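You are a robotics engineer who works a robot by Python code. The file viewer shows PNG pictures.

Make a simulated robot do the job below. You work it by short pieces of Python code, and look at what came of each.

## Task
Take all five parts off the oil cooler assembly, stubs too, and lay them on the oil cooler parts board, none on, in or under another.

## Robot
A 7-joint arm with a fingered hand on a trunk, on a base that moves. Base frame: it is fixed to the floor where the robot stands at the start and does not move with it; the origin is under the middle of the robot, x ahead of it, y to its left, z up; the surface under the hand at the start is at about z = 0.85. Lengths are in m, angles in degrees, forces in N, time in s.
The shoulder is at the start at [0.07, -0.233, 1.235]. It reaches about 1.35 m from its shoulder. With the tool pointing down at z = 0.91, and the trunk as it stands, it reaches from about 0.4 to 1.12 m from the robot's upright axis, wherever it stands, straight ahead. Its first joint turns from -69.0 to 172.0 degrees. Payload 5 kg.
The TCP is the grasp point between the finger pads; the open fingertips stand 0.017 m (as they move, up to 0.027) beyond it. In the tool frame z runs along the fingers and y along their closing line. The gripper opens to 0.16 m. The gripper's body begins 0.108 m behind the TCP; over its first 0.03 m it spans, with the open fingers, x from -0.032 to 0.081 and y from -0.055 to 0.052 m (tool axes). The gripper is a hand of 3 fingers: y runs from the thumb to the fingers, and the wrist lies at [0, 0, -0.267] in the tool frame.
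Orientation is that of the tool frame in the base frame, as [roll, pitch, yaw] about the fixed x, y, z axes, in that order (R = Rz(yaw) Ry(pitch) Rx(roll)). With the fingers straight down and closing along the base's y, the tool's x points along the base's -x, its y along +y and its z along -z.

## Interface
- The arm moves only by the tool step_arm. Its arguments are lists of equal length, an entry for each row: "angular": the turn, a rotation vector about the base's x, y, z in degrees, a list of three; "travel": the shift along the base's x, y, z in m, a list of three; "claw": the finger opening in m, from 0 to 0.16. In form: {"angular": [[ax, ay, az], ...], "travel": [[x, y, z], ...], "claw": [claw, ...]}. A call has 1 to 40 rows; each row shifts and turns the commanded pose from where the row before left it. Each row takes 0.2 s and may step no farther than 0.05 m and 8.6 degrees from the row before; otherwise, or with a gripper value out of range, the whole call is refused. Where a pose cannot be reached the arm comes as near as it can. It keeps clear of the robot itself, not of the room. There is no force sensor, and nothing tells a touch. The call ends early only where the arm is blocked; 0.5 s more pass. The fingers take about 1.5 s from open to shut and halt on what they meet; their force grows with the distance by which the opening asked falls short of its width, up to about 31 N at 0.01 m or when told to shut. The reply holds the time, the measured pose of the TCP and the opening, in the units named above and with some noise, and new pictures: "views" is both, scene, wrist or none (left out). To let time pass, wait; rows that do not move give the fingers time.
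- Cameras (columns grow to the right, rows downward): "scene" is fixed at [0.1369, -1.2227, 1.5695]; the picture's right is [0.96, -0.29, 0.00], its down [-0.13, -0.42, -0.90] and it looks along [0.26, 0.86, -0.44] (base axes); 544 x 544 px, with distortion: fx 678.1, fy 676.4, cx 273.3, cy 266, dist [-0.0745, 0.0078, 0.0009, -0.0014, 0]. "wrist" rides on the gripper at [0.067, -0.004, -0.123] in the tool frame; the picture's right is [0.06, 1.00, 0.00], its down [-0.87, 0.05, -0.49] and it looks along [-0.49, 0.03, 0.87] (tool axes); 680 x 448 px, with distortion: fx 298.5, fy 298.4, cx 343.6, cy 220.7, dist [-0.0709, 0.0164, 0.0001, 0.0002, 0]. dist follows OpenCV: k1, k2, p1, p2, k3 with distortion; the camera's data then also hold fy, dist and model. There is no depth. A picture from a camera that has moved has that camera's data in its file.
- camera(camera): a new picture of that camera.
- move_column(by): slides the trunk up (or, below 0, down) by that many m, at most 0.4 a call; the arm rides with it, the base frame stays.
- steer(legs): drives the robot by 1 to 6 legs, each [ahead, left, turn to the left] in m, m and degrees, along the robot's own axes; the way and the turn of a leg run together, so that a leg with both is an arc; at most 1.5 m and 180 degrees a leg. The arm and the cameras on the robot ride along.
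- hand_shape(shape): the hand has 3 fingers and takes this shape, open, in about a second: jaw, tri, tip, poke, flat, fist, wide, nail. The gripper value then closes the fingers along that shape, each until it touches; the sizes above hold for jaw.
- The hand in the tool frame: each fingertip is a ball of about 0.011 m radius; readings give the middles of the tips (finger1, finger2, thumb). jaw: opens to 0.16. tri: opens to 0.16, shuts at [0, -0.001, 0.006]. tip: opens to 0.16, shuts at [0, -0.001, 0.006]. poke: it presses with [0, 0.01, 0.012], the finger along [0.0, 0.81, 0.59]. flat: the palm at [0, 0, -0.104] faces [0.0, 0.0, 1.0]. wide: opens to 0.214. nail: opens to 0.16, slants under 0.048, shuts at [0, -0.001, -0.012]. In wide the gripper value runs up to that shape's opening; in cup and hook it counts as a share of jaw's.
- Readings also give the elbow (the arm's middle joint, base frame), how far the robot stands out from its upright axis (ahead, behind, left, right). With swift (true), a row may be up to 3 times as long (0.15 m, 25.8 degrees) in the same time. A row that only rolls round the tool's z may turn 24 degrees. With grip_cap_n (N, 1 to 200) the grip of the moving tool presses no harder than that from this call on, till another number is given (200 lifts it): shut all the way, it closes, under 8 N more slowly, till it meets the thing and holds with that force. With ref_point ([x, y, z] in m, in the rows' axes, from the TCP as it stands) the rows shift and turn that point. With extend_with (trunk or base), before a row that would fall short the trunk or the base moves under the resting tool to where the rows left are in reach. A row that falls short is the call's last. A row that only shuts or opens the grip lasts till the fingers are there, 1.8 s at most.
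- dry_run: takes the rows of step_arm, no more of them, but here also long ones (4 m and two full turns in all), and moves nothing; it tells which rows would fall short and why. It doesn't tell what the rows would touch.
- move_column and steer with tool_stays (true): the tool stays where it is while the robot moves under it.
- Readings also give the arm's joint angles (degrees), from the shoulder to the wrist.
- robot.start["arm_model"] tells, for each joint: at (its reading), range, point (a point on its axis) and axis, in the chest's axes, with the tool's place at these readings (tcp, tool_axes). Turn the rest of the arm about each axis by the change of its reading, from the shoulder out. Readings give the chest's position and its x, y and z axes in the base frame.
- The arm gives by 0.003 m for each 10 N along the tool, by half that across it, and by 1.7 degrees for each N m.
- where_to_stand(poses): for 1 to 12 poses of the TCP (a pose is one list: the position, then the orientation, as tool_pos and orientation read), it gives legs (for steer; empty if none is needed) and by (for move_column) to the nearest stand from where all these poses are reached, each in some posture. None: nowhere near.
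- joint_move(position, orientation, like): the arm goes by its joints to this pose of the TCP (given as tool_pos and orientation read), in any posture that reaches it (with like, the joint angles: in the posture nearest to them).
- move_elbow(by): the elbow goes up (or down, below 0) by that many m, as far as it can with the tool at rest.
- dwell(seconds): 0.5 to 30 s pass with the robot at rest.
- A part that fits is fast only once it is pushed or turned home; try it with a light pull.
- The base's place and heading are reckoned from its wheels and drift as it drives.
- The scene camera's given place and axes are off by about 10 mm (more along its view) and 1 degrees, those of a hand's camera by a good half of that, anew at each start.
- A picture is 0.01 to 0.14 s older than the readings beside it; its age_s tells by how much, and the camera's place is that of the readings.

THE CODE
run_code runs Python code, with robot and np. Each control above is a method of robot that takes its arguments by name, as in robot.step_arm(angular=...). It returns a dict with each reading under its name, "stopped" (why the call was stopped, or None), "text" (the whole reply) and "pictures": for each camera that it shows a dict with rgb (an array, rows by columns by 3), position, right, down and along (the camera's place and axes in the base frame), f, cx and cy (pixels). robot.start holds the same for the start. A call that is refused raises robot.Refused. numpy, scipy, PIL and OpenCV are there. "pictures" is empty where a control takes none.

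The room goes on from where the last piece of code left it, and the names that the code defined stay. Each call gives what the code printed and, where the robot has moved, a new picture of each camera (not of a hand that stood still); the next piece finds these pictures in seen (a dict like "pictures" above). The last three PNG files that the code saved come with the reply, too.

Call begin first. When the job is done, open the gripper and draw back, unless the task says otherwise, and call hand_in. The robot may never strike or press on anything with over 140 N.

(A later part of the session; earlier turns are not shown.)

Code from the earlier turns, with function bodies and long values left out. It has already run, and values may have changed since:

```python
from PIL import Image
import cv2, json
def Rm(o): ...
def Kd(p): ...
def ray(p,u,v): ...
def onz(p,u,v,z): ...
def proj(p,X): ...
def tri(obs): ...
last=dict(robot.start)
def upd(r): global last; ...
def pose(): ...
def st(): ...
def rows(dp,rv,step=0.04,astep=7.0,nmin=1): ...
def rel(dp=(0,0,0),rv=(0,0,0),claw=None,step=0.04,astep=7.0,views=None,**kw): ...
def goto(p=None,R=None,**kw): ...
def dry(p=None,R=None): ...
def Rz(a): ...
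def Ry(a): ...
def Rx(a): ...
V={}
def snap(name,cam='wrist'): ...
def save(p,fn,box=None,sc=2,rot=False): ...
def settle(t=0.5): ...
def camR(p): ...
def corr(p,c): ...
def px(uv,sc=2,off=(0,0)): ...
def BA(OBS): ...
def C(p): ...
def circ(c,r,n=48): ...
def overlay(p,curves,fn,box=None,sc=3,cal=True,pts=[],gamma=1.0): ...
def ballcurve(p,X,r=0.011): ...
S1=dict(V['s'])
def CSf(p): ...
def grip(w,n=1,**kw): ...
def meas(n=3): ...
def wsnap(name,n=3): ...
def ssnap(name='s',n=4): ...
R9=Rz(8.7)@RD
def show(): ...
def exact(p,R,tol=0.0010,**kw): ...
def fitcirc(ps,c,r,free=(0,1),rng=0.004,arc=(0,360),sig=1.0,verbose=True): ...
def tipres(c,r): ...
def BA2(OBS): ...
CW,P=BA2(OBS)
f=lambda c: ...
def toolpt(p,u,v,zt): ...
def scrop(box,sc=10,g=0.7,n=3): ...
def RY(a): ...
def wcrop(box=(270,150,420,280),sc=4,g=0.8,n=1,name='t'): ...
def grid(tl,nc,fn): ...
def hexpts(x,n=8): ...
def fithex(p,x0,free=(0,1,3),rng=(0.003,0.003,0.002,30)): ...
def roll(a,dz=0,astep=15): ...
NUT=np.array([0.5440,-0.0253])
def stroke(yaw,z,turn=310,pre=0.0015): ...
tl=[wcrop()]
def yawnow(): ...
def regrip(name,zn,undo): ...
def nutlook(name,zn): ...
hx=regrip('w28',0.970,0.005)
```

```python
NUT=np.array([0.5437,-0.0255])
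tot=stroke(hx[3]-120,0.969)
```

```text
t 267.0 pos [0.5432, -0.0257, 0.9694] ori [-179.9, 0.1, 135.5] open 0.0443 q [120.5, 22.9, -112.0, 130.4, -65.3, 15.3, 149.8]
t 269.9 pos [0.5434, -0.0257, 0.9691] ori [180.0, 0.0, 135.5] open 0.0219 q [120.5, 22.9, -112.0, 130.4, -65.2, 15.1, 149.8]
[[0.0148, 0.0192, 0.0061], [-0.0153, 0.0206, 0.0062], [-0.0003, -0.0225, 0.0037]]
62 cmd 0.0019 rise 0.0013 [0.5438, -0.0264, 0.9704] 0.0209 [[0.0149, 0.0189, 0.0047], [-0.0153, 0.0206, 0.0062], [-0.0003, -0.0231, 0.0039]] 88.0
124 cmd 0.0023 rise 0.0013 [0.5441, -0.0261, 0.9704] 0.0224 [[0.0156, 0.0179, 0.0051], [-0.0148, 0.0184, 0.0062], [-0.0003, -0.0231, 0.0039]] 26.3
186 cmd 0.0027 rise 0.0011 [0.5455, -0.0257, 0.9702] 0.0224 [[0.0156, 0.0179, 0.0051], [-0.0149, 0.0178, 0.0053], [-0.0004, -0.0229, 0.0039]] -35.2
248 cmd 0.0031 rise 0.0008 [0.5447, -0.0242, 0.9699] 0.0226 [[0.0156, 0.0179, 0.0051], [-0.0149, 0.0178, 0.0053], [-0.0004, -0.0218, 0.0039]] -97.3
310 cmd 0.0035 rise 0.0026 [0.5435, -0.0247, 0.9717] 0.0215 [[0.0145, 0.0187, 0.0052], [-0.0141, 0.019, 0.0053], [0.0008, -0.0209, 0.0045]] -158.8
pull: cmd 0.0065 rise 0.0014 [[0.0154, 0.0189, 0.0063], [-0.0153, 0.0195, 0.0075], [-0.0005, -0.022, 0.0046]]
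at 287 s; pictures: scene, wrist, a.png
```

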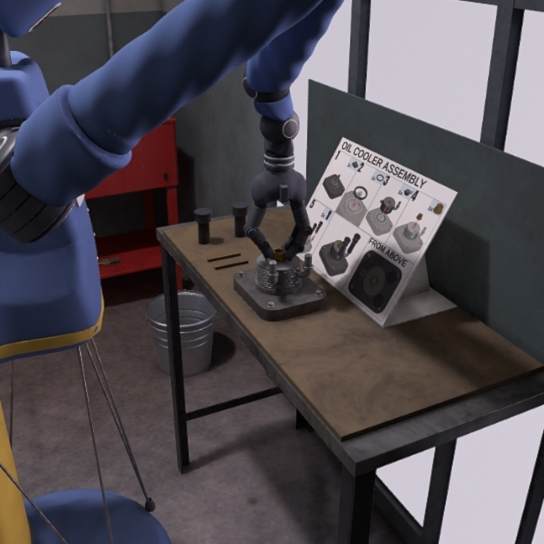

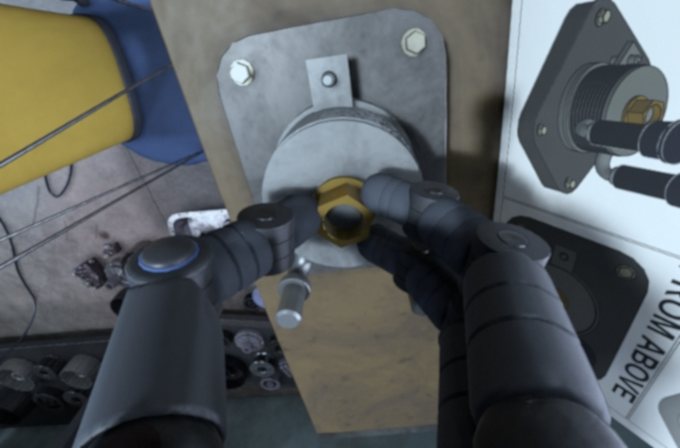

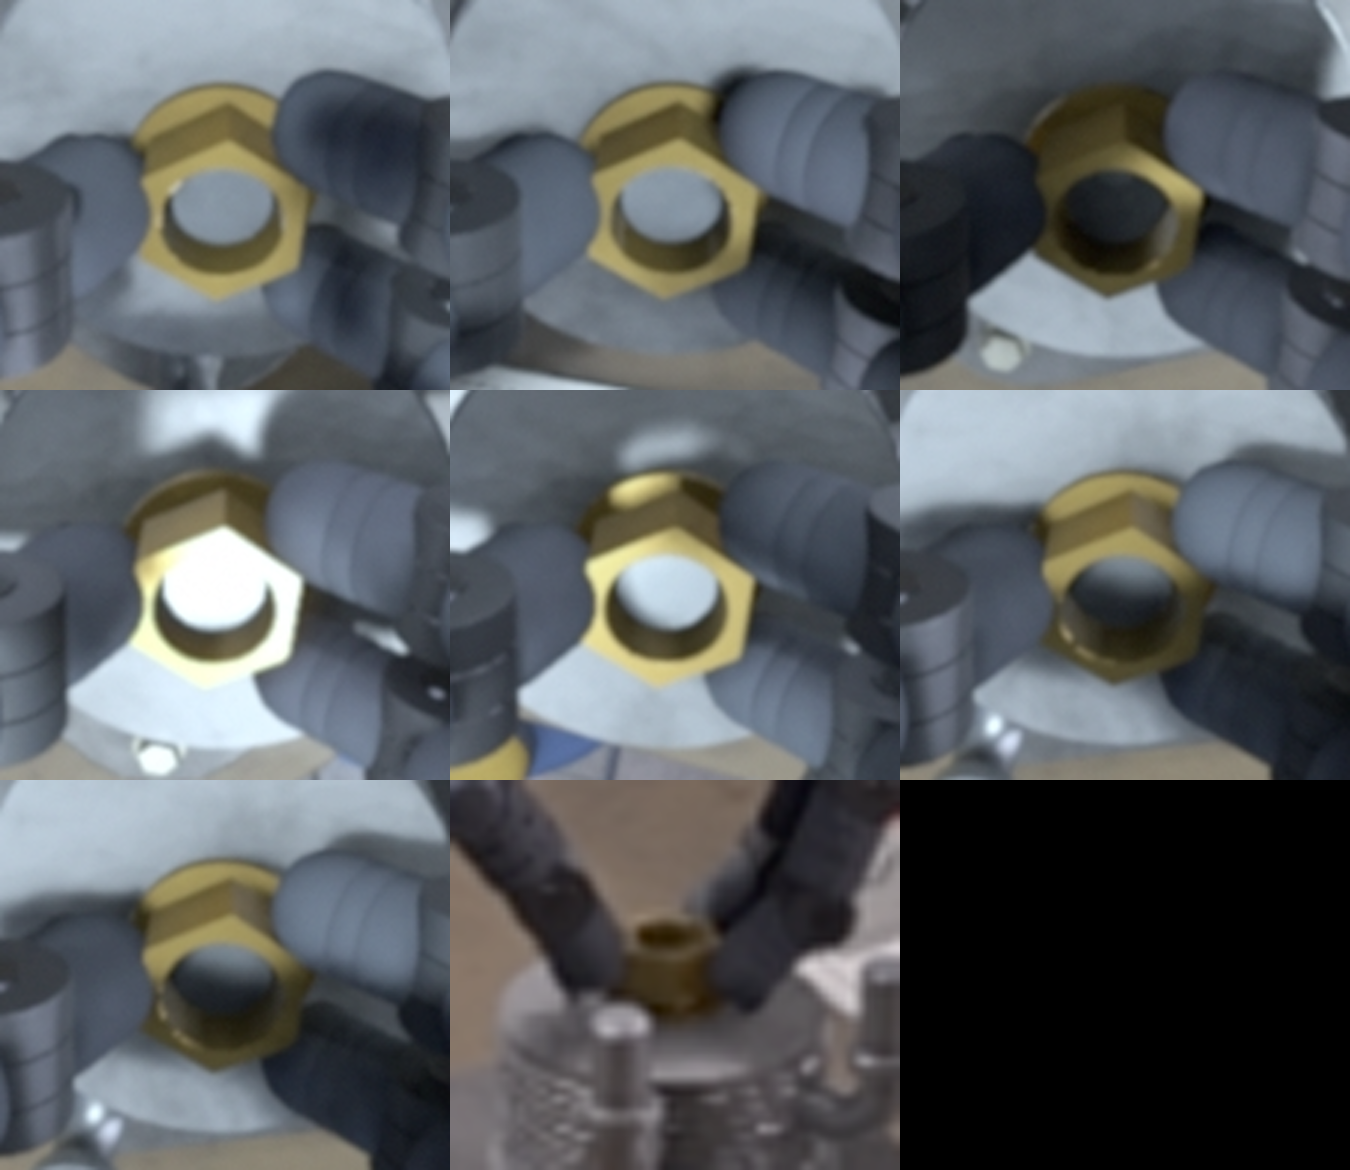

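```python
ZN=0.9708
hx=regrip('w29',ZN,0.004)
z0=ZN-0.0005
a=(hx[3]-120+75)%60-75
print('yaw',a)
if a<-58: a+=60
tot=stroke(a,z0,turn=310 if a<-35 else 290)
```

```text
t 299.5 pos [0.5428, -0.0252, 0.9795] ori [-179.9, -0.2, 136.8] open 0.0446 q [121.7, 23.2, -111.9, 130.2, -65.0, 16.7, 148.2]
hex [ 0.5438 -0.0252  0.9708 85.1408] 0.468
circle [ 0.5438 -0.0258  0.947   0.0464] 0.343
circle [ 0.5438 -0.0252  0.963   0.0086] 0.605
hex [ 0.5444 -0.0257  0.9695 85.3024] 0.47
yaw -34.85915474724183
t 301.9 pos [0.5445, -0.0253, 0.9699] ori [179.9, 0.0, 145.3] open 0.0446 q [121.0, 23.0, -112.3, 130.5, -64.8, 15.4, 140.1]
t 304.6 pos [0.5445, -0.0256, 0.9696] ori [179.9, 0.0, 145.3] open 0.0205 q [121.0, 23.0, -112.3, 130.5, -64.8, 15.4, 140.0]
[[0.0155, 0.0193, 0.0068], [-0.0151, 0.0203, 0.0064], [-0.0001, -0.0207, 0.0049]]
62 cmd 0.0019 rise 0.0021 [0.5451, -0.0262, 0.9717] 0.0208 [[0.0147, 0.0189, 0.0054], [-0.0151, 0.0203, 0.0064], [-0.0003, -0.021, 0.0051]] 78.3
124 cmd 0.0023 rise 0.0027 [0.5449, -0.0264, 0.9723] 0.0205 [[0.015, 0.0186, 0.006], [-0.0151, 0.0203, 0.0064], [0.0004, -0.0224, 0.0053]] 16.3
186 cmd 0.0027 rise 0.0018 [0.5453, -0.0256, 0.9714] 0.0206 [[0.0148, 0.018, 0.0054], [-0.0149, 0.0188, 0.0061], [0.0004, -0.0224, 0.0053]] -45.5
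248 cmd 0.0031 rise 0.0029 [0.5441, -0.0242, 0.9725] 0.0205 [[0.0147, 0.0193, 0.0063], [-0.0149, 0.0188, 0.0061], [0.0004, -0.0224, 0.0053]] -107.0
290 cmd 0.0035 rise 0.003 [0.5437, -0.0247, 0.9726] 0.0201 [[0.0147, 0.0193, 0.0063], [-0.0149, 0.0188, 0.0061], [0.0003, -0.0222, 0.0037]] -148.6
pull: cmd 0.0065 rise 0.0037 [[0.0145, 0.0203, 0.0062], [-0.0149, 0.0188, 0.0061], [0.0005, -0.0205, 0.0038]]
at 321 s; pictures: scene, wrist, b.png, a.png
```

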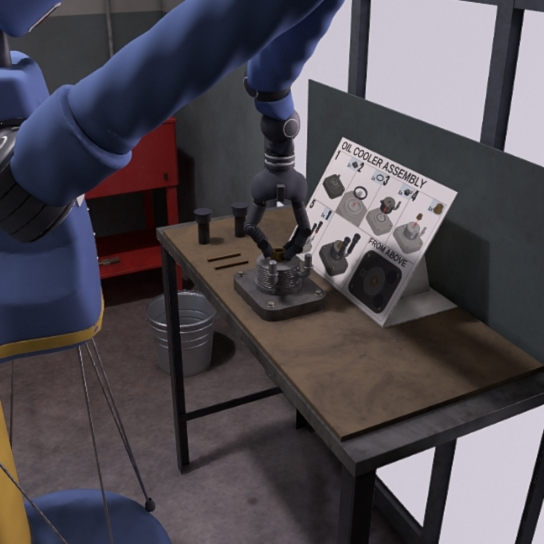

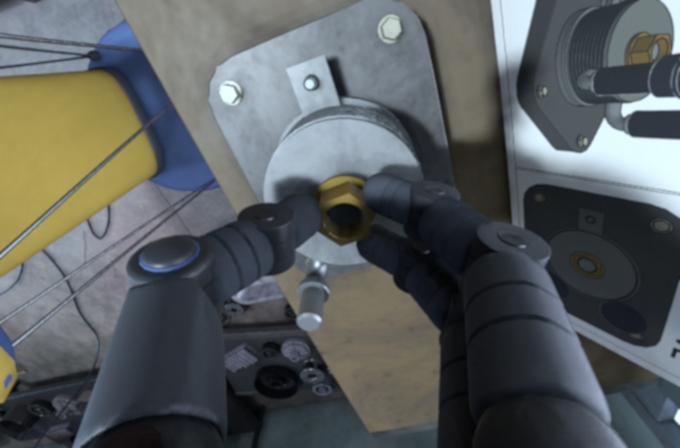

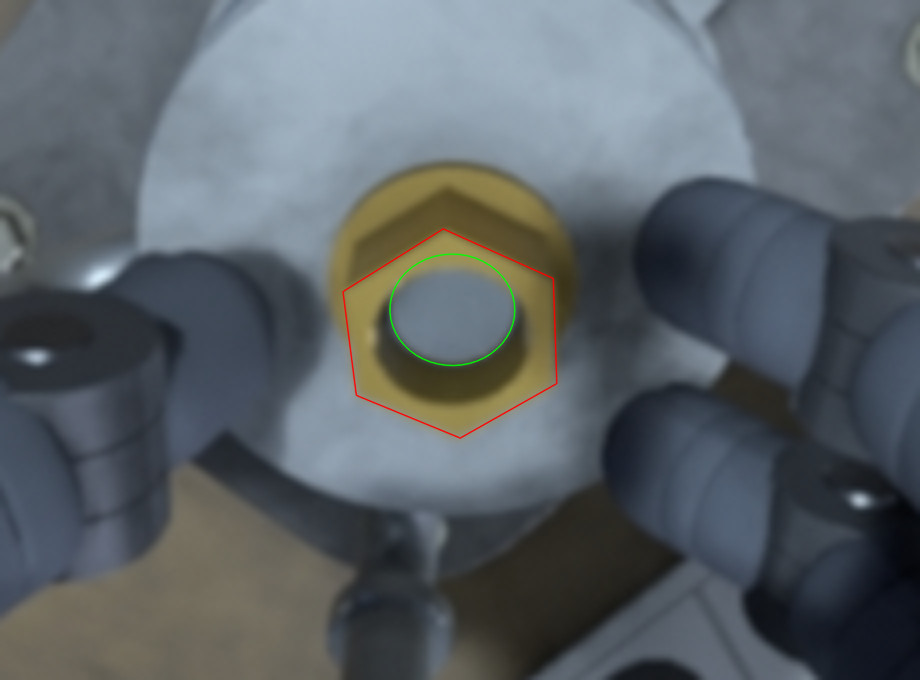

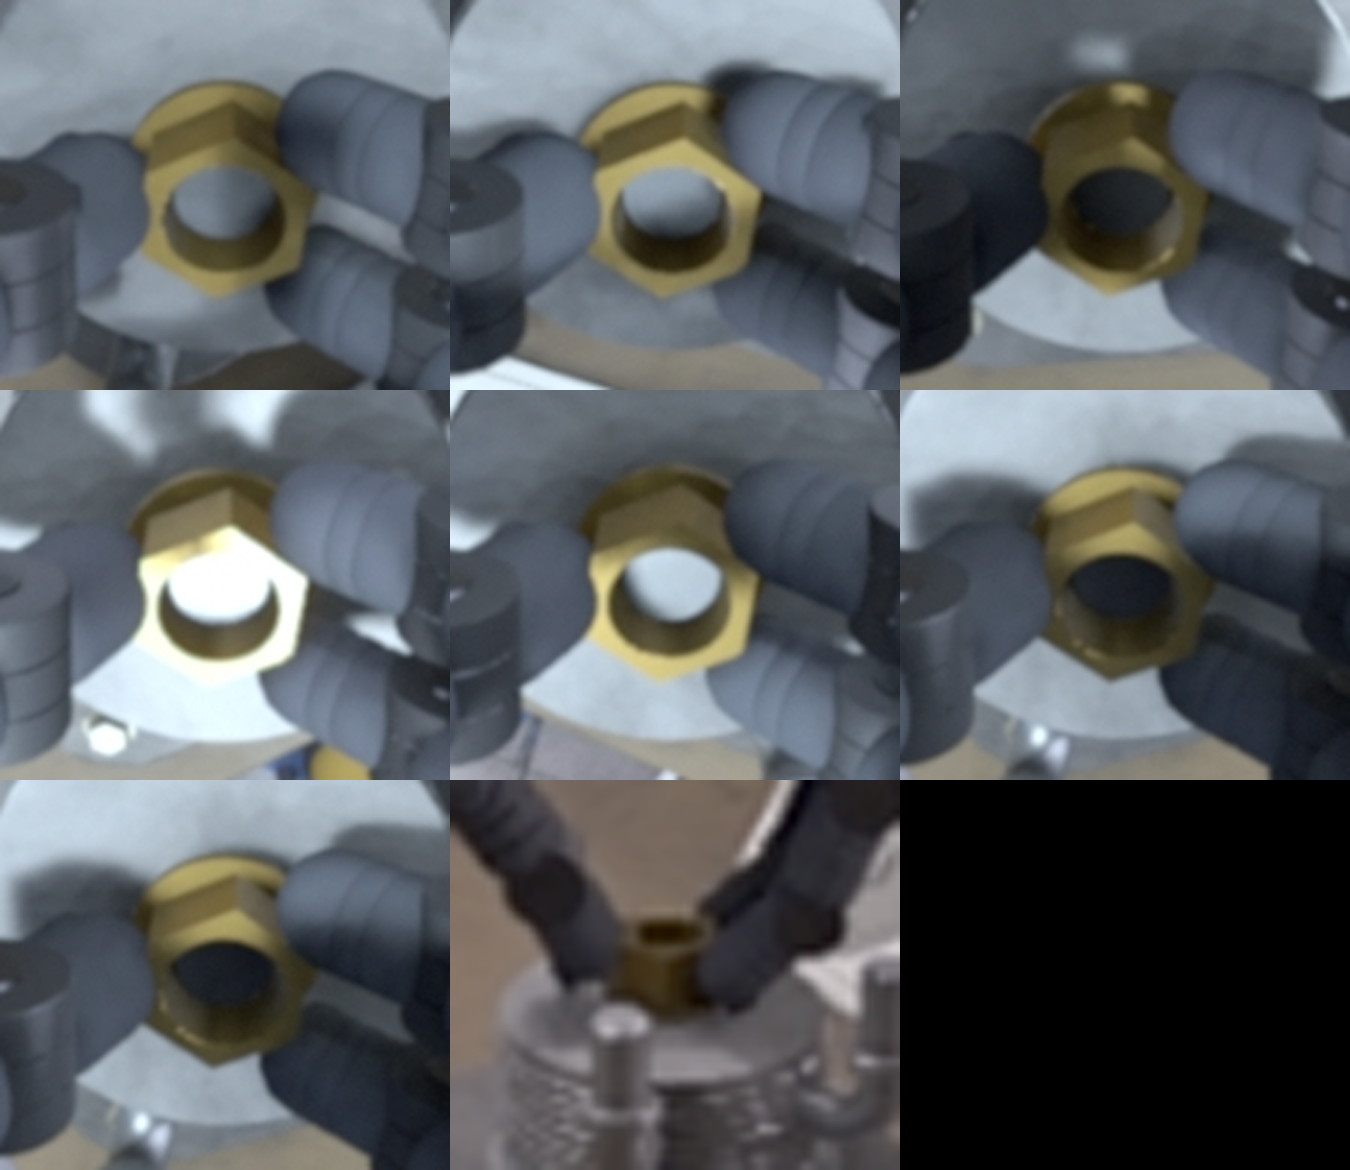

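```python
def test(d=0.0025):
    za=last['tool_pos'][2]; rel([0,0,d],step=0.0015); settle(); dz=last['tool_pos'][2]-za; print('extra pull gave',round(dz,4),last['fingertips']); return dz
def pick_yaw(hx):
    a=(hx[3]-120+60)%60-60
    return a
dz=test()
if dz<0.002:
    ZN=0.972
    hx=regrip('w30',ZN,0.005); a=pick_yaw(hx); print('yaw',a)
    tot=stroke(a,ZN-0.0005,turn=265-a)
    dz=test()
else:
    grid([wcrop(),cv2.resize(scrop((250,230,310,282),n=4),(600,520))],2,'a.png')
```

```text
extra pull gave 0.0027 [[0.0145, 0.0203, 0.0062], [-0.0149, 0.0188, 0.0061], [-0.0001, -0.0209, 0.0052]]
at 322 s; pictures: scene, wrist, a.png
```

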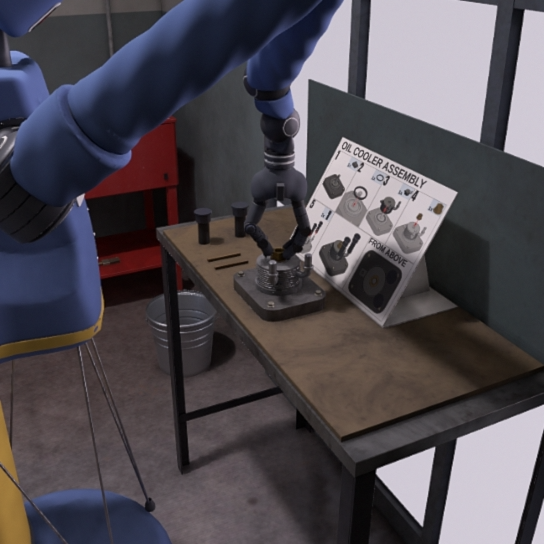

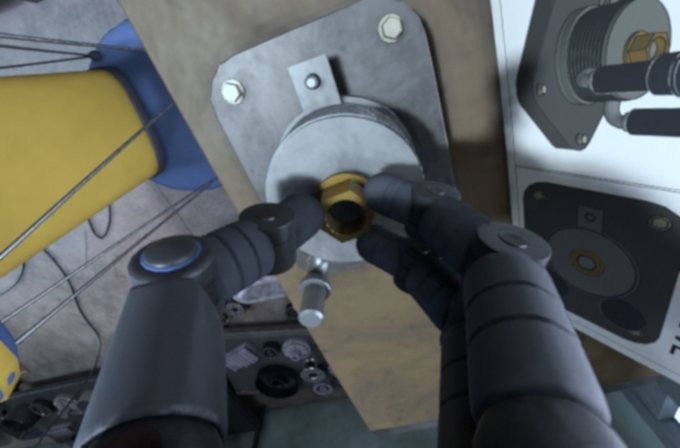

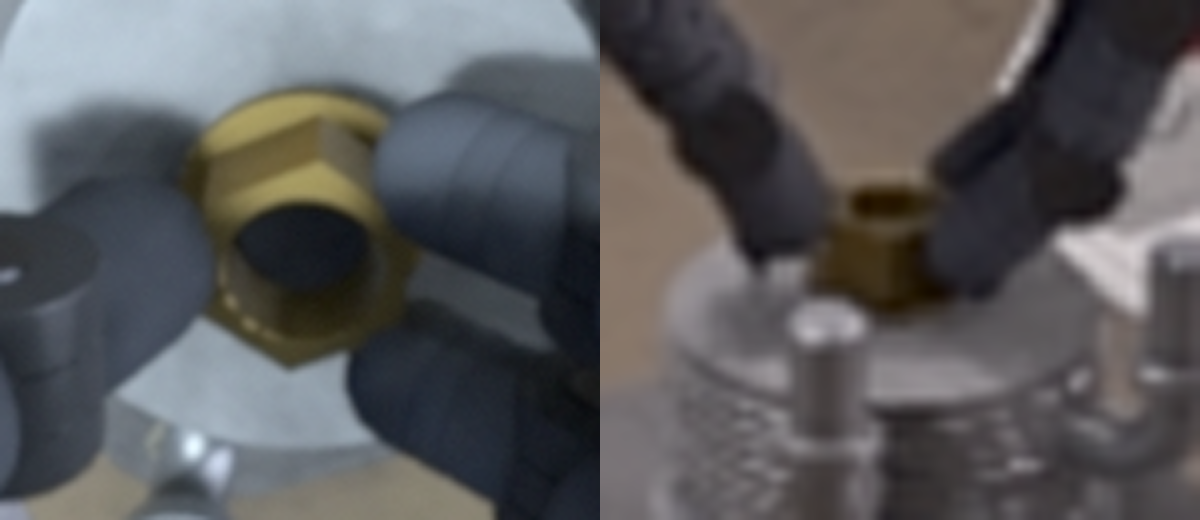

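```python
ZN=0.972
hx=regrip('w30',ZN,0.003); a=pick_yaw(hx); print('yaw',a)
tot=stroke(a,ZN-0.001,turn=265-a)
```

```text
t 333.2 pos [0.5436, -0.0264, 0.9869] ori [-180.0, -0.1, 136.8] open 0.0437 q [122.2, 23.6, -111.5, 130.4, -65.2, 17.3, 148.1]
hex [  0.5427  -0.0253   0.972  132.2204] 0.461
circle [ 0.5427 -0.0263  0.947   0.0464] 0.357
circle [ 0.5426 -0.0255  0.963   0.0086] 0.617
hex [  0.5436  -0.026    0.9699 131.6337] 0.465
yaw -47.77963086385839
t 339.4 pos [0.545, -0.0236, 0.9713] ori [179.9, 0.2, 132.4] open 0.0437 q [120.6, 22.9, -111.8, 130.3, -65.4, 15.4, 152.9]
t 342.3 pos [0.5447, -0.024, 0.9709] ori [179.8, 0.2, 132.4] open 0.0213 q [120.6, 22.9, -111.8, 130.4, -65.4, 15.3, 152.9]
[[0.0151, 0.0184, 0.004], [-0.0149, 0.0195, 0.0057], [-0.0001, -0.0216, 0.004]]
62 cmd 0.0019 rise 0.0009 [0.5437, -0.0257, 0.9718] 0.0196 [[0.0144, 0.0179, 0.0052], [-0.0149, 0.0195, 0.0057], [-0.0001, -0.0229, 0.0052]] 91.1
124 cmd 0.0023 rise 0.0016 [0.5439, -0.0248, 0.9725] 0.0199 [[0.015, 0.019, 0.0057], [-0.0149, 0.0195, 0.0057], [-0.0001, -0.0229, 0.0052]] 29.3
186 cmd 0.0027 rise 0.0027 [0.5456, -0.0235, 0.9736] 0.0201 [[0.0149, 0.0181, 0.0064], [-0.0149, 0.0195, 0.0057], [-0.0002, -0.0219, 0.0048]] -32.4
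248 cmd 0.0031 rise 0.0009 [0.5439, -0.0231, 0.9718] 0.0202 [[0.0144, 0.0192, 0.006], [-0.0149, 0.0195, 0.0057], [-0.0002, -0.0219, 0.0048]] -94.2
310 cmd 0.0035 rise 0.0018 [0.5431, -0.0243, 0.9727] 0.02 [[0.0144, 0.0192, 0.006], [-0.0149, 0.0195, 0.0057], [0.0004, -0.0211, 0.0038]] -155.5
312.7796308638584 cmd 0.0039 rise 0.0017 [0.5427, -0.0238, 0.9726] 0.02 [[0.0144, 0.0192, 0.006], [-0.0151, 0.0207, 0.0056], [0.0004, -0.0211, 0.0038]] -158.1
pull: cmd 0.0069 rise 0.0051 [[0.0144, 0.0192, 0.006], [-0.0151, 0.0207, 0.0056], [0.0004, -0.0211, 0.0038]]
at 361 s; pictures: scene, wrist, b.png, a.png
```

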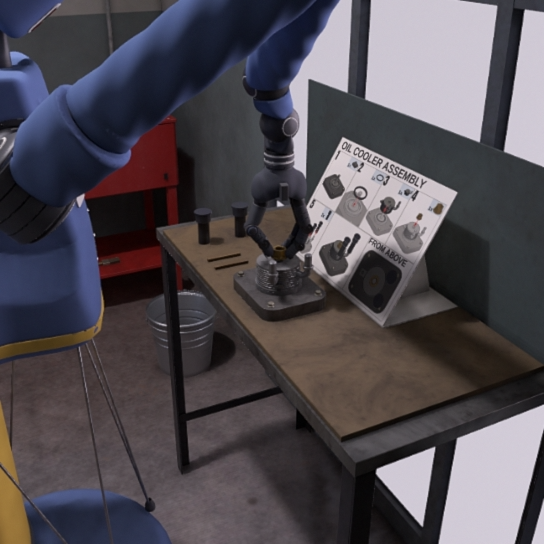

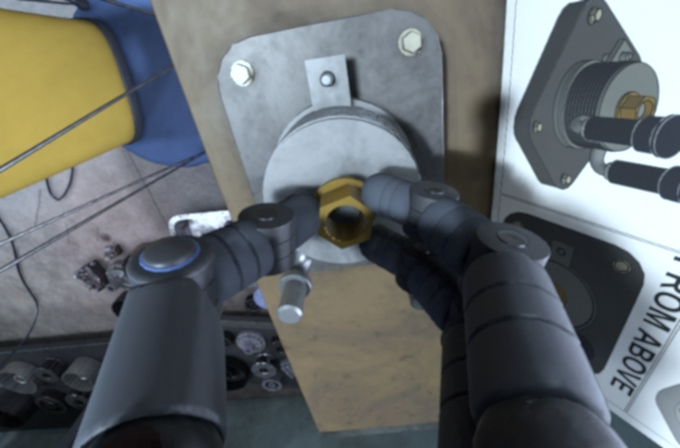

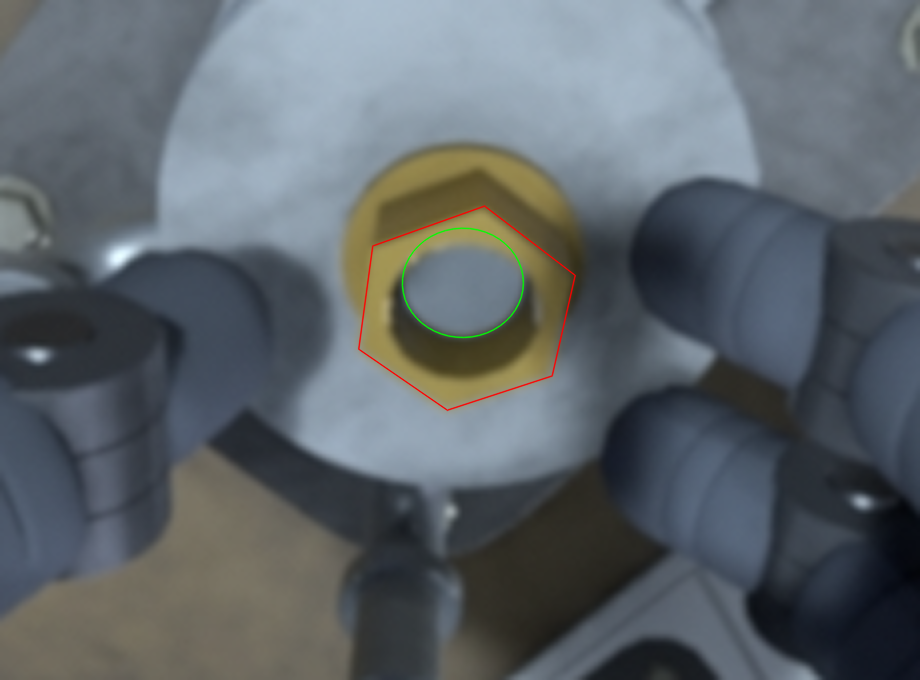

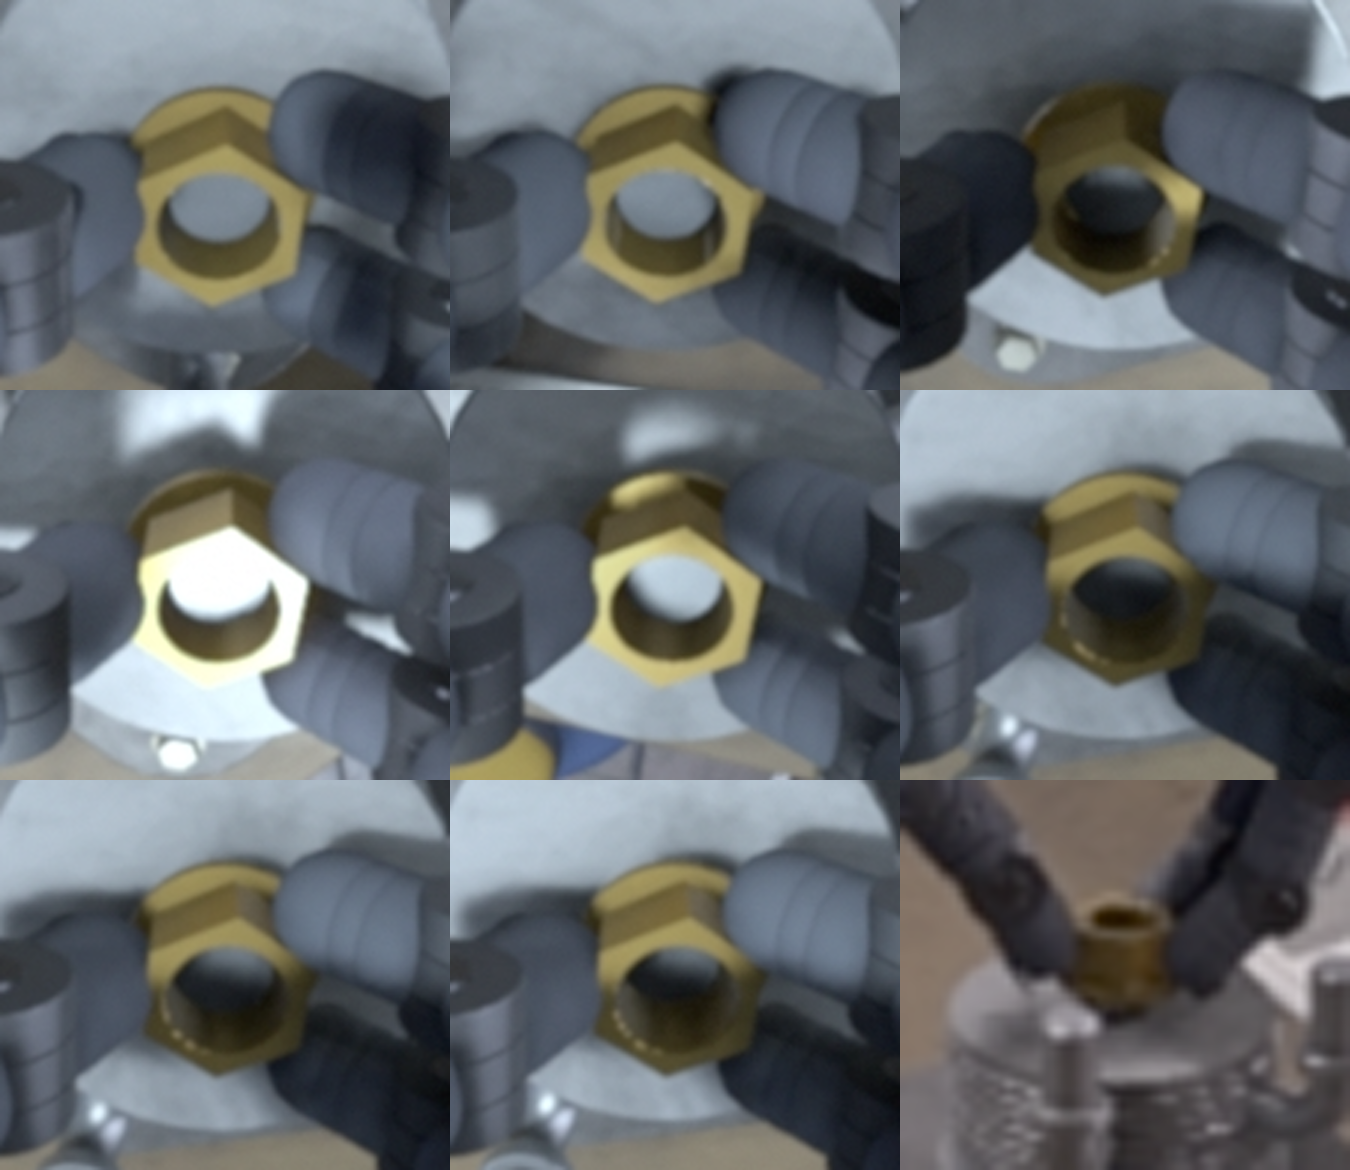

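```python
tl=[]
for d in (0.004,0.006,0.02):
    rel([0,0,d],step=0.002); settle(); st(); print(last['fingertips'])
    tl+= [wcrop(),cv2.resize(scrop((250,222,310,274),n=3),(600,520))]
grid([cv2.resize(t,(450,390)) for t in tl],2,'a.png')
```

```text
t 361.8 pos [0.5424, -0.0237, 0.9792] ori [179.8, -0.3, 85.1] open 0.02 q [132.3, 18.0, -124.7, 130.9, -50.1, 18.3, -158.1]
[[0.0144, 0.0192, 0.006], [-0.0151, 0.0207, 0.0056], [0.0004, -0.0211, 0.0038]]
t 363.2 pos [0.5426, -0.0235, 0.9847] ori [179.8, -0.3, 85.1] open 0.0208 q [132.7, 18.2, -124.5, 130.9, -50.3, 18.9, -158.3]
[[0.0144, 0.0192, 0.006], [-0.0153, 0.0198, 0.0064], [0.0004, -0.0211, 0.0038]]
t 366.1 pos [0.5428, -0.0233, 1.0069] ori [179.8, -0.3, 85.1] open 0.0207 q [134.3, 18.9, -123.4, 130.7, -51.0, 21.2, -158.4]
[[0.0144, 0.0192, 0.006], [-0.0153, 0.0198, 0.0064], [0.0004, -0.0211, 0.0038]]
at 366 s; pictures: scene, wrist, a.png
```

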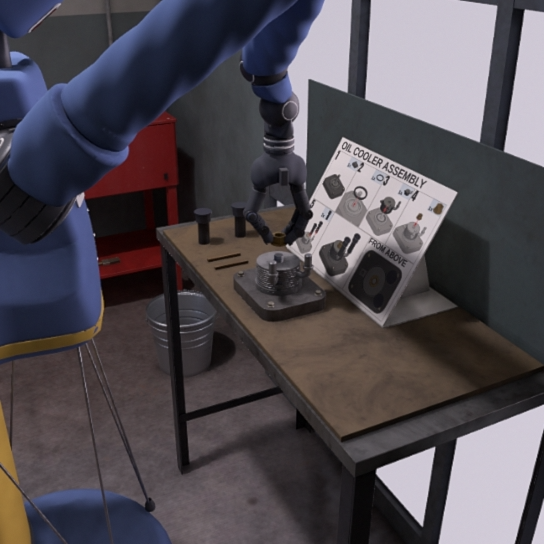

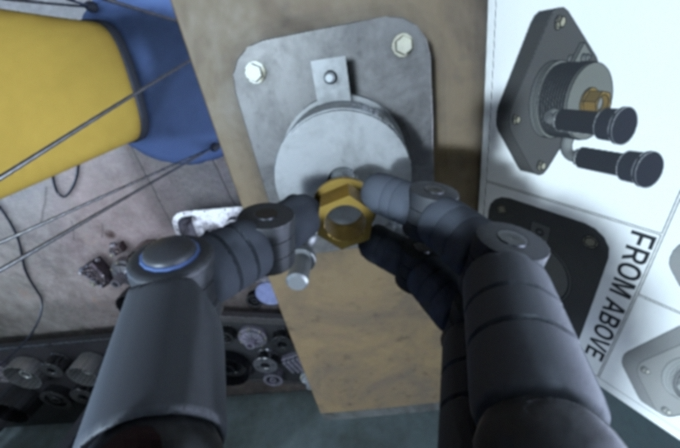

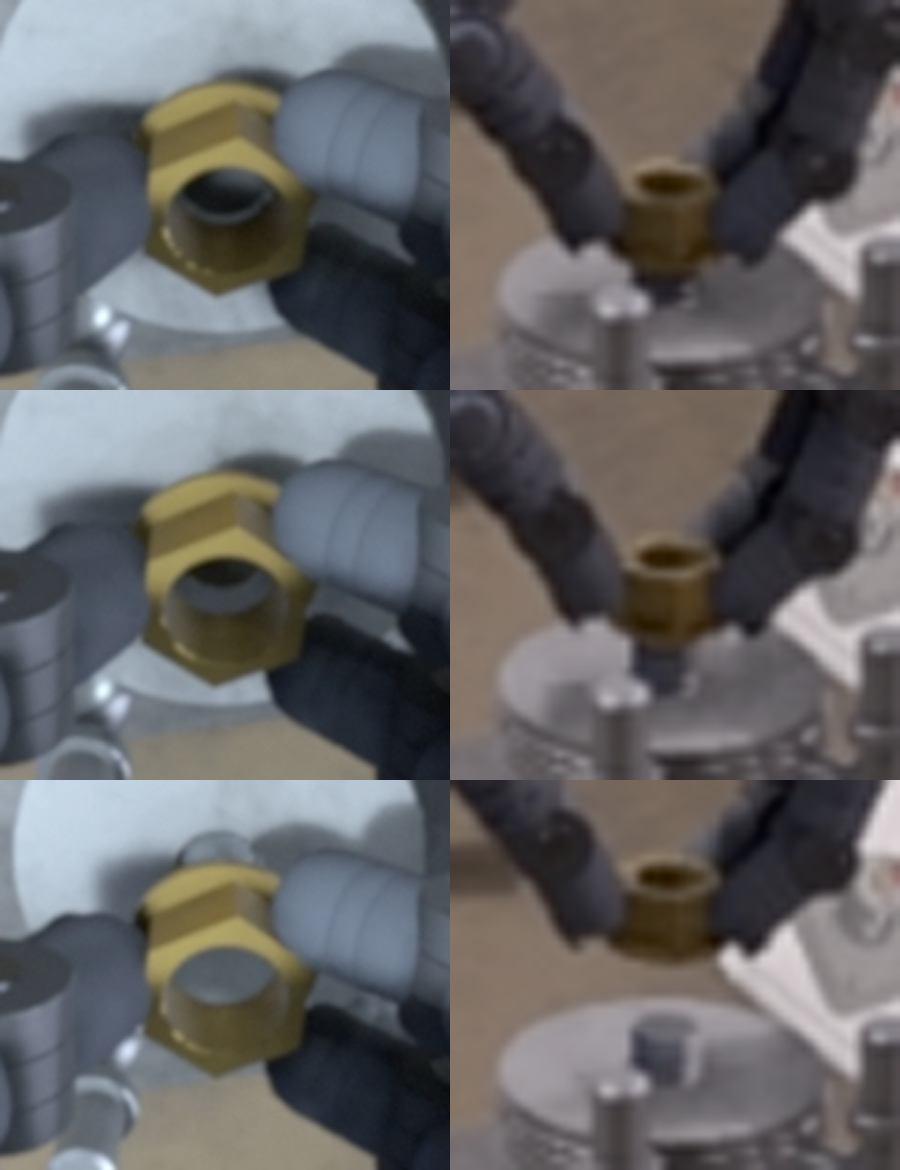

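```python
print('corner NR',onz(C(V['w13']),*px((24,77)),0.862), 'NL',P['NL'])
q=CSf(S1)
for uv in [(341,437),(543,367)]: print(onz(q,*uv,0.862))
rel([0,0,0.04],step=0.01)
rel(rv=[0,0,-(95-last['joint angles'][6])],astep=7); settle(); st()
print(dry([0.56,-0.36,1.04],R9))
goto([0.56,-0.36,1.04],R9,step=0.02); settle(); st()
exact([0.56,-0.36,0.92],R9,step=0.015)
p=wsnap('w31'); save(p,'a.png')
```

```text
corner NR [ 0.4992 -0.4867  0.862 ] NL [0.3651 0.3996 0.864 ]
[ 0.4981 -0.4861  0.862 ]
[ 0.9239 -0.4188  0.862 ]
t 375.5 pos [0.5434, -0.024, 1.0461] ori [179.9, -0.4, -168.2] open 0.0195 q [128.4, 23.9, -111.0, 129.3, -64.4, 24.4, 92.6]
every row is in reach
fingertips at the last pose, as now bent (base frame): [[0.542, -0.344, 1.034], [0.571, -0.338, 1.034], [0.563, -0.382, 1.035]]
t 379.9 pos [0.5609, -0.3624, 1.042] ori [-179.8, 0.2, -171.5] open 0.0204 q [138.8, 58.6, -127.2, 130.8, -79.7, 21.2, 57.6]
t 385.5 pos [0.5601, -0.3592, 0.9195] ori [179.7, 0.1, -171.4] open 0.0202 q [127.6, 58.9, -131.3, 131.7, -71.9, 8.4, 58.7]
at 386 s; pictures: scene, wrist, a.png
```

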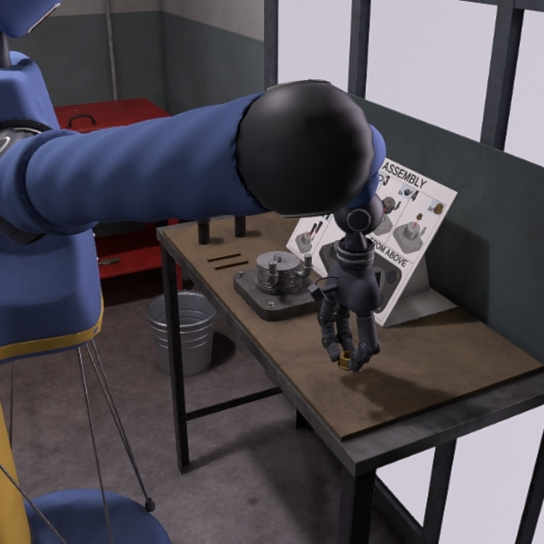

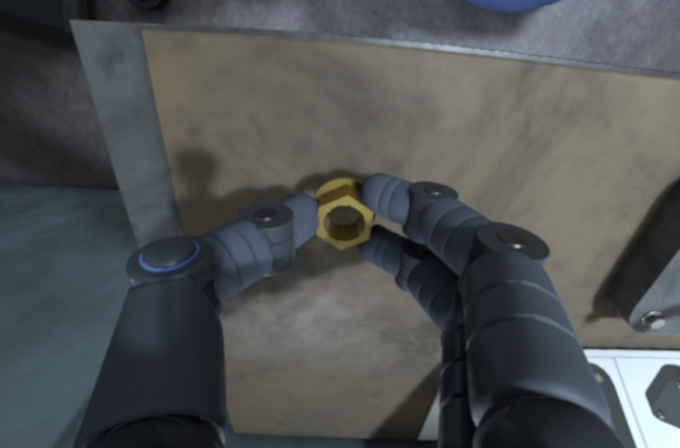

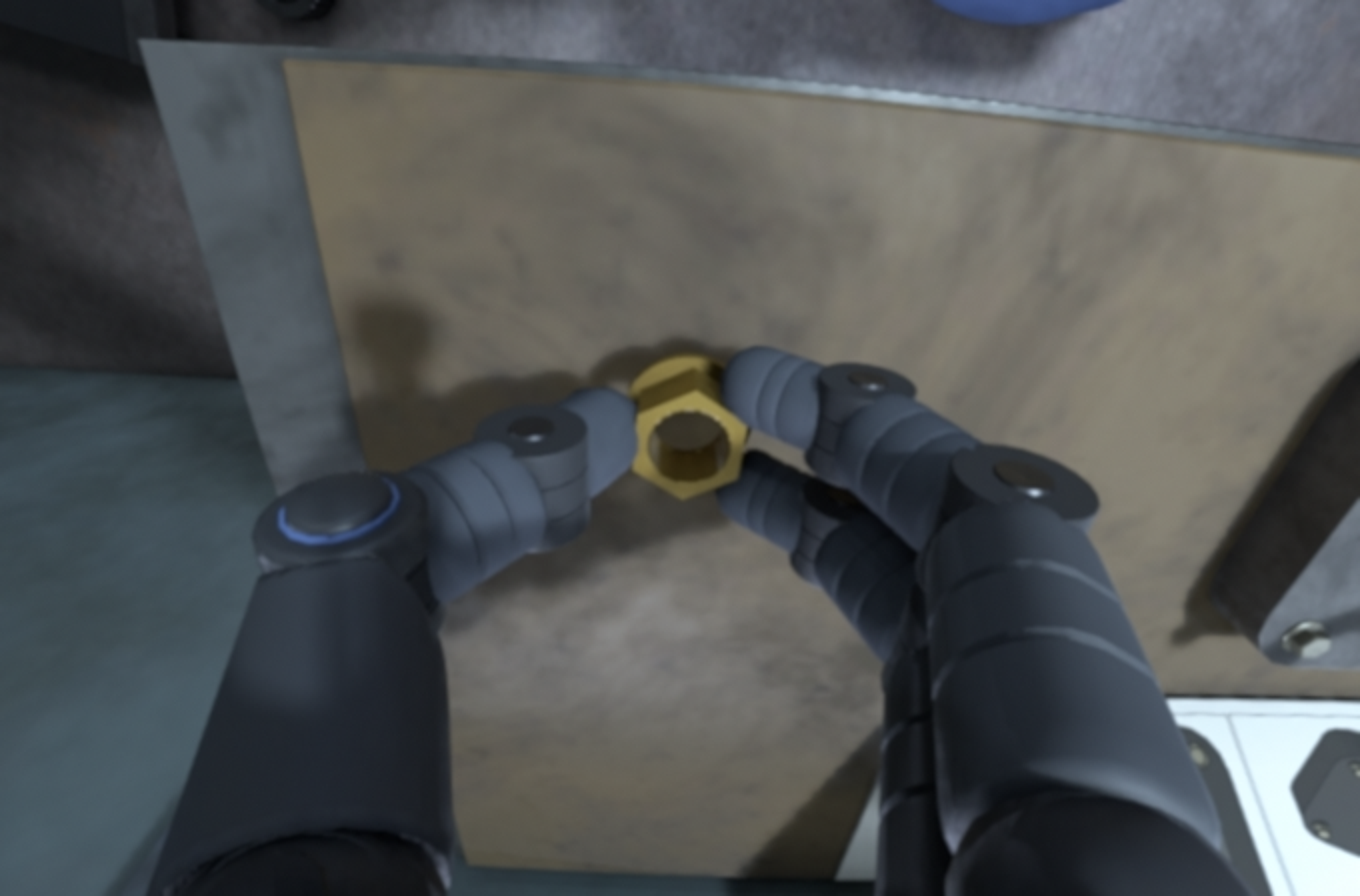

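```python
exact([0.58,-0.39,0.892],R9,step=0.01)
def touch(zmin,step=0.002,lag=0.0032,box=None):
    z0=last['tool_pos'][2]; cmd=z0; tl=[]
    while cmd>zmin:
        rel([0,0,-step]); cmd-=step; settle()
        print('cmd',round(cmd,4),last['tool_pos'],last['orientation'],last['opening'],[f[2] for f in last['fingertips']])
        if box: tl.append(scrop(box,sc=7,n=1))
        if last['tool_pos'][2]-cmd>lag: print('touch'); break
    return tl
tl=touch(0.879,box=(335,350,395,410))
grid(tl,4,'a.png')
```

```text
t 392.4 pos [0.5796, -0.3899, 0.8922] ori [-180.0, 0.1, -171.4] open 0.0202 q [125.5, 60.3, -133.3, 127.6, -71.0, 6.1, 53.3]
cmd 0.8902 [0.5805, -0.3896, 0.8882] [-180.0, 0.1, -171.4] 0.0202 [0.006, 0.0064, 0.005]
cmd 0.8882 [0.5789, -0.3886, 0.8865] [-180.0, 0.1, -171.4] 0.0202 [0.006, 0.0064, 0.005]
cmd 0.8862 [0.5791, -0.3899, 0.8847] [-180.0, 0.1, -171.4] 0.0202 [0.006, 0.0064, 0.005]
cmd 0.8842 [0.5801, -0.3906, 0.8829] [-180.0, 0.1, -171.4] 0.0202 [0.006, 0.0064, 0.005]
cmd 0.8822 [0.5807, -0.3901, 0.8808] [-180.0, 0.0, -171.4] 0.0206 [0.006, 0.0064, 0.005]
cmd 0.8802 [0.5786, -0.3911, 0.8805] [179.9, 0.1, -171.5] 0.0208 [0.0051, 0.0064, 0.0038]
cmd 0.8782 [0.5785, -0.3907, 0.8803] [-180.0, 0.1, -171.5] 0.0211 [0.0051, 0.0049, 0.0038]
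at 399 s; pictures: scene, wrist, a.png
```

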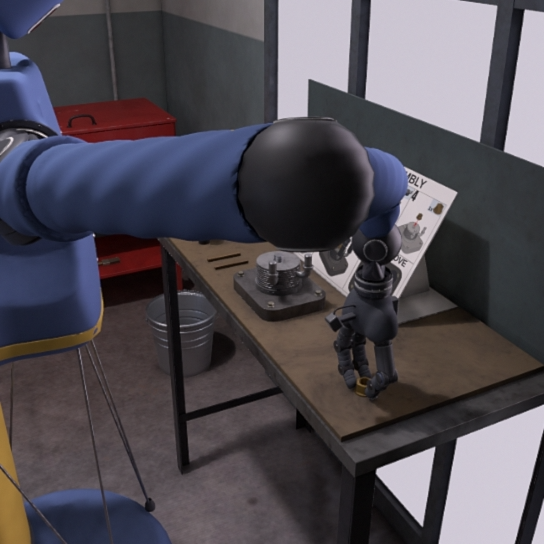

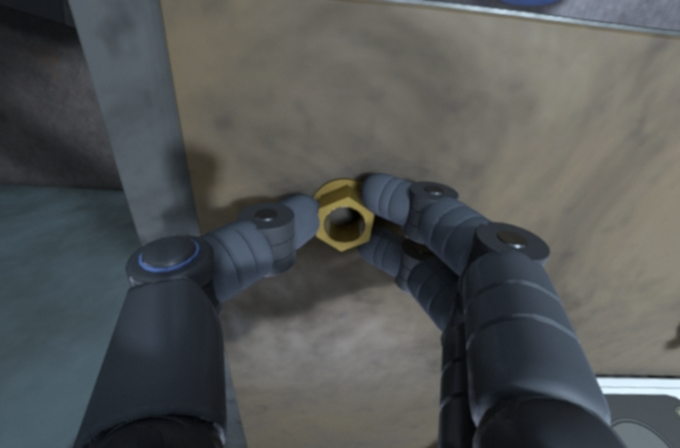

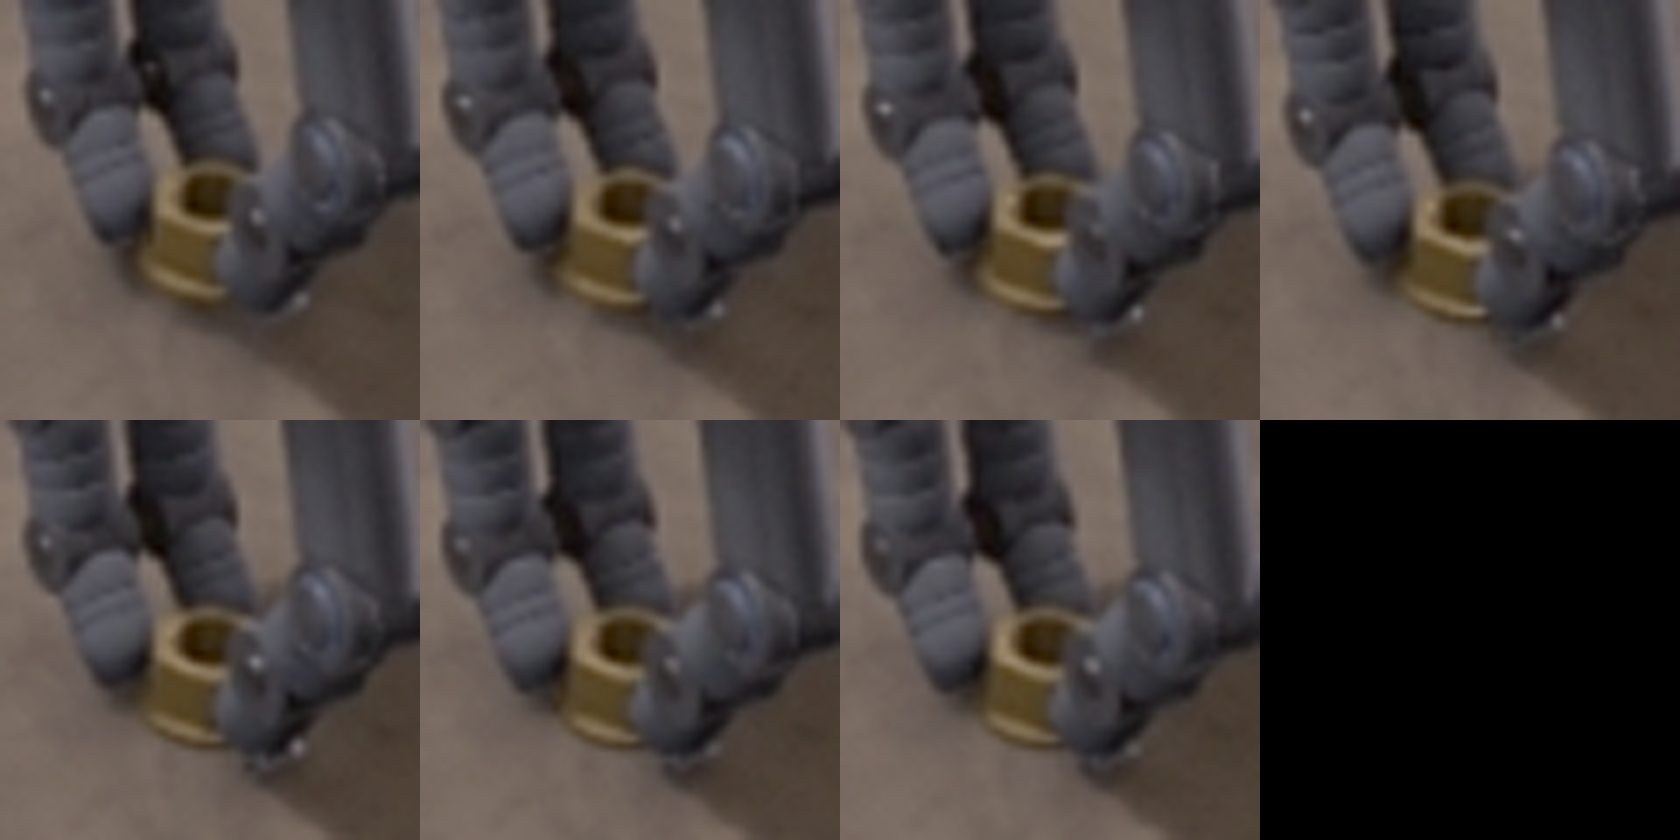

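```python
rel([0,0,0.002]); grip(0.03); grip(0.05); rel([0,0,0.04],step=0.01); settle()
p=wsnap('w32'); hxn=fithex(p,[0.579,-0.390,0.882,100],free=(0,1,2,3)); save(p,'a.png')
rel([0,0,0.13],step=0.03)
R99=RY(98.7)
print(dry([0.5433,-0.0262,1.05],R99))
goto([0.5433,-0.0262,1.05],R99,step=0.025,claw=0.125)
exact([0.5433,-0.0262,1.0],R99,step=0.015)
p=wsnap('w33'); ct=fitcirc(p,[0.5433,-0.0262,0.947],0.0464,free=(0,1),rng=0.003); pp=fitcirc(p,[0.5437,-0.0255,0.963],0.0086,free=(0,1),rng=0.002)
overlay(p,[circ(ct[:3],ct[3]),circ(pp[:3],pp[3])],'b.png',sc=2)
```

```text
hex [  0.5774  -0.3861   0.8802 125.9823] 0.447
every row is in reach
fingertips at the last pose, as now bent (base frame): [[0.508, -0.044, 1.043], [0.505, -0.014, 1.043], [0.578, -0.018, 1.044]]
t 413.8 pos [0.5426, -0.0259, 0.9996] ori [-179.9, 0.0, -81.4] open 0.1248 q [127.1, 22.2, -115.5, 130.5, -60.5, 19.3, 7.2]
circle [ 0.5454 -0.0236  0.947   0.0464] 0.39
circle [ 0.5463 -0.0251  0.963   0.0086] 0.313
at 414 s; pictures: scene, wrist, a.png, b.png
```

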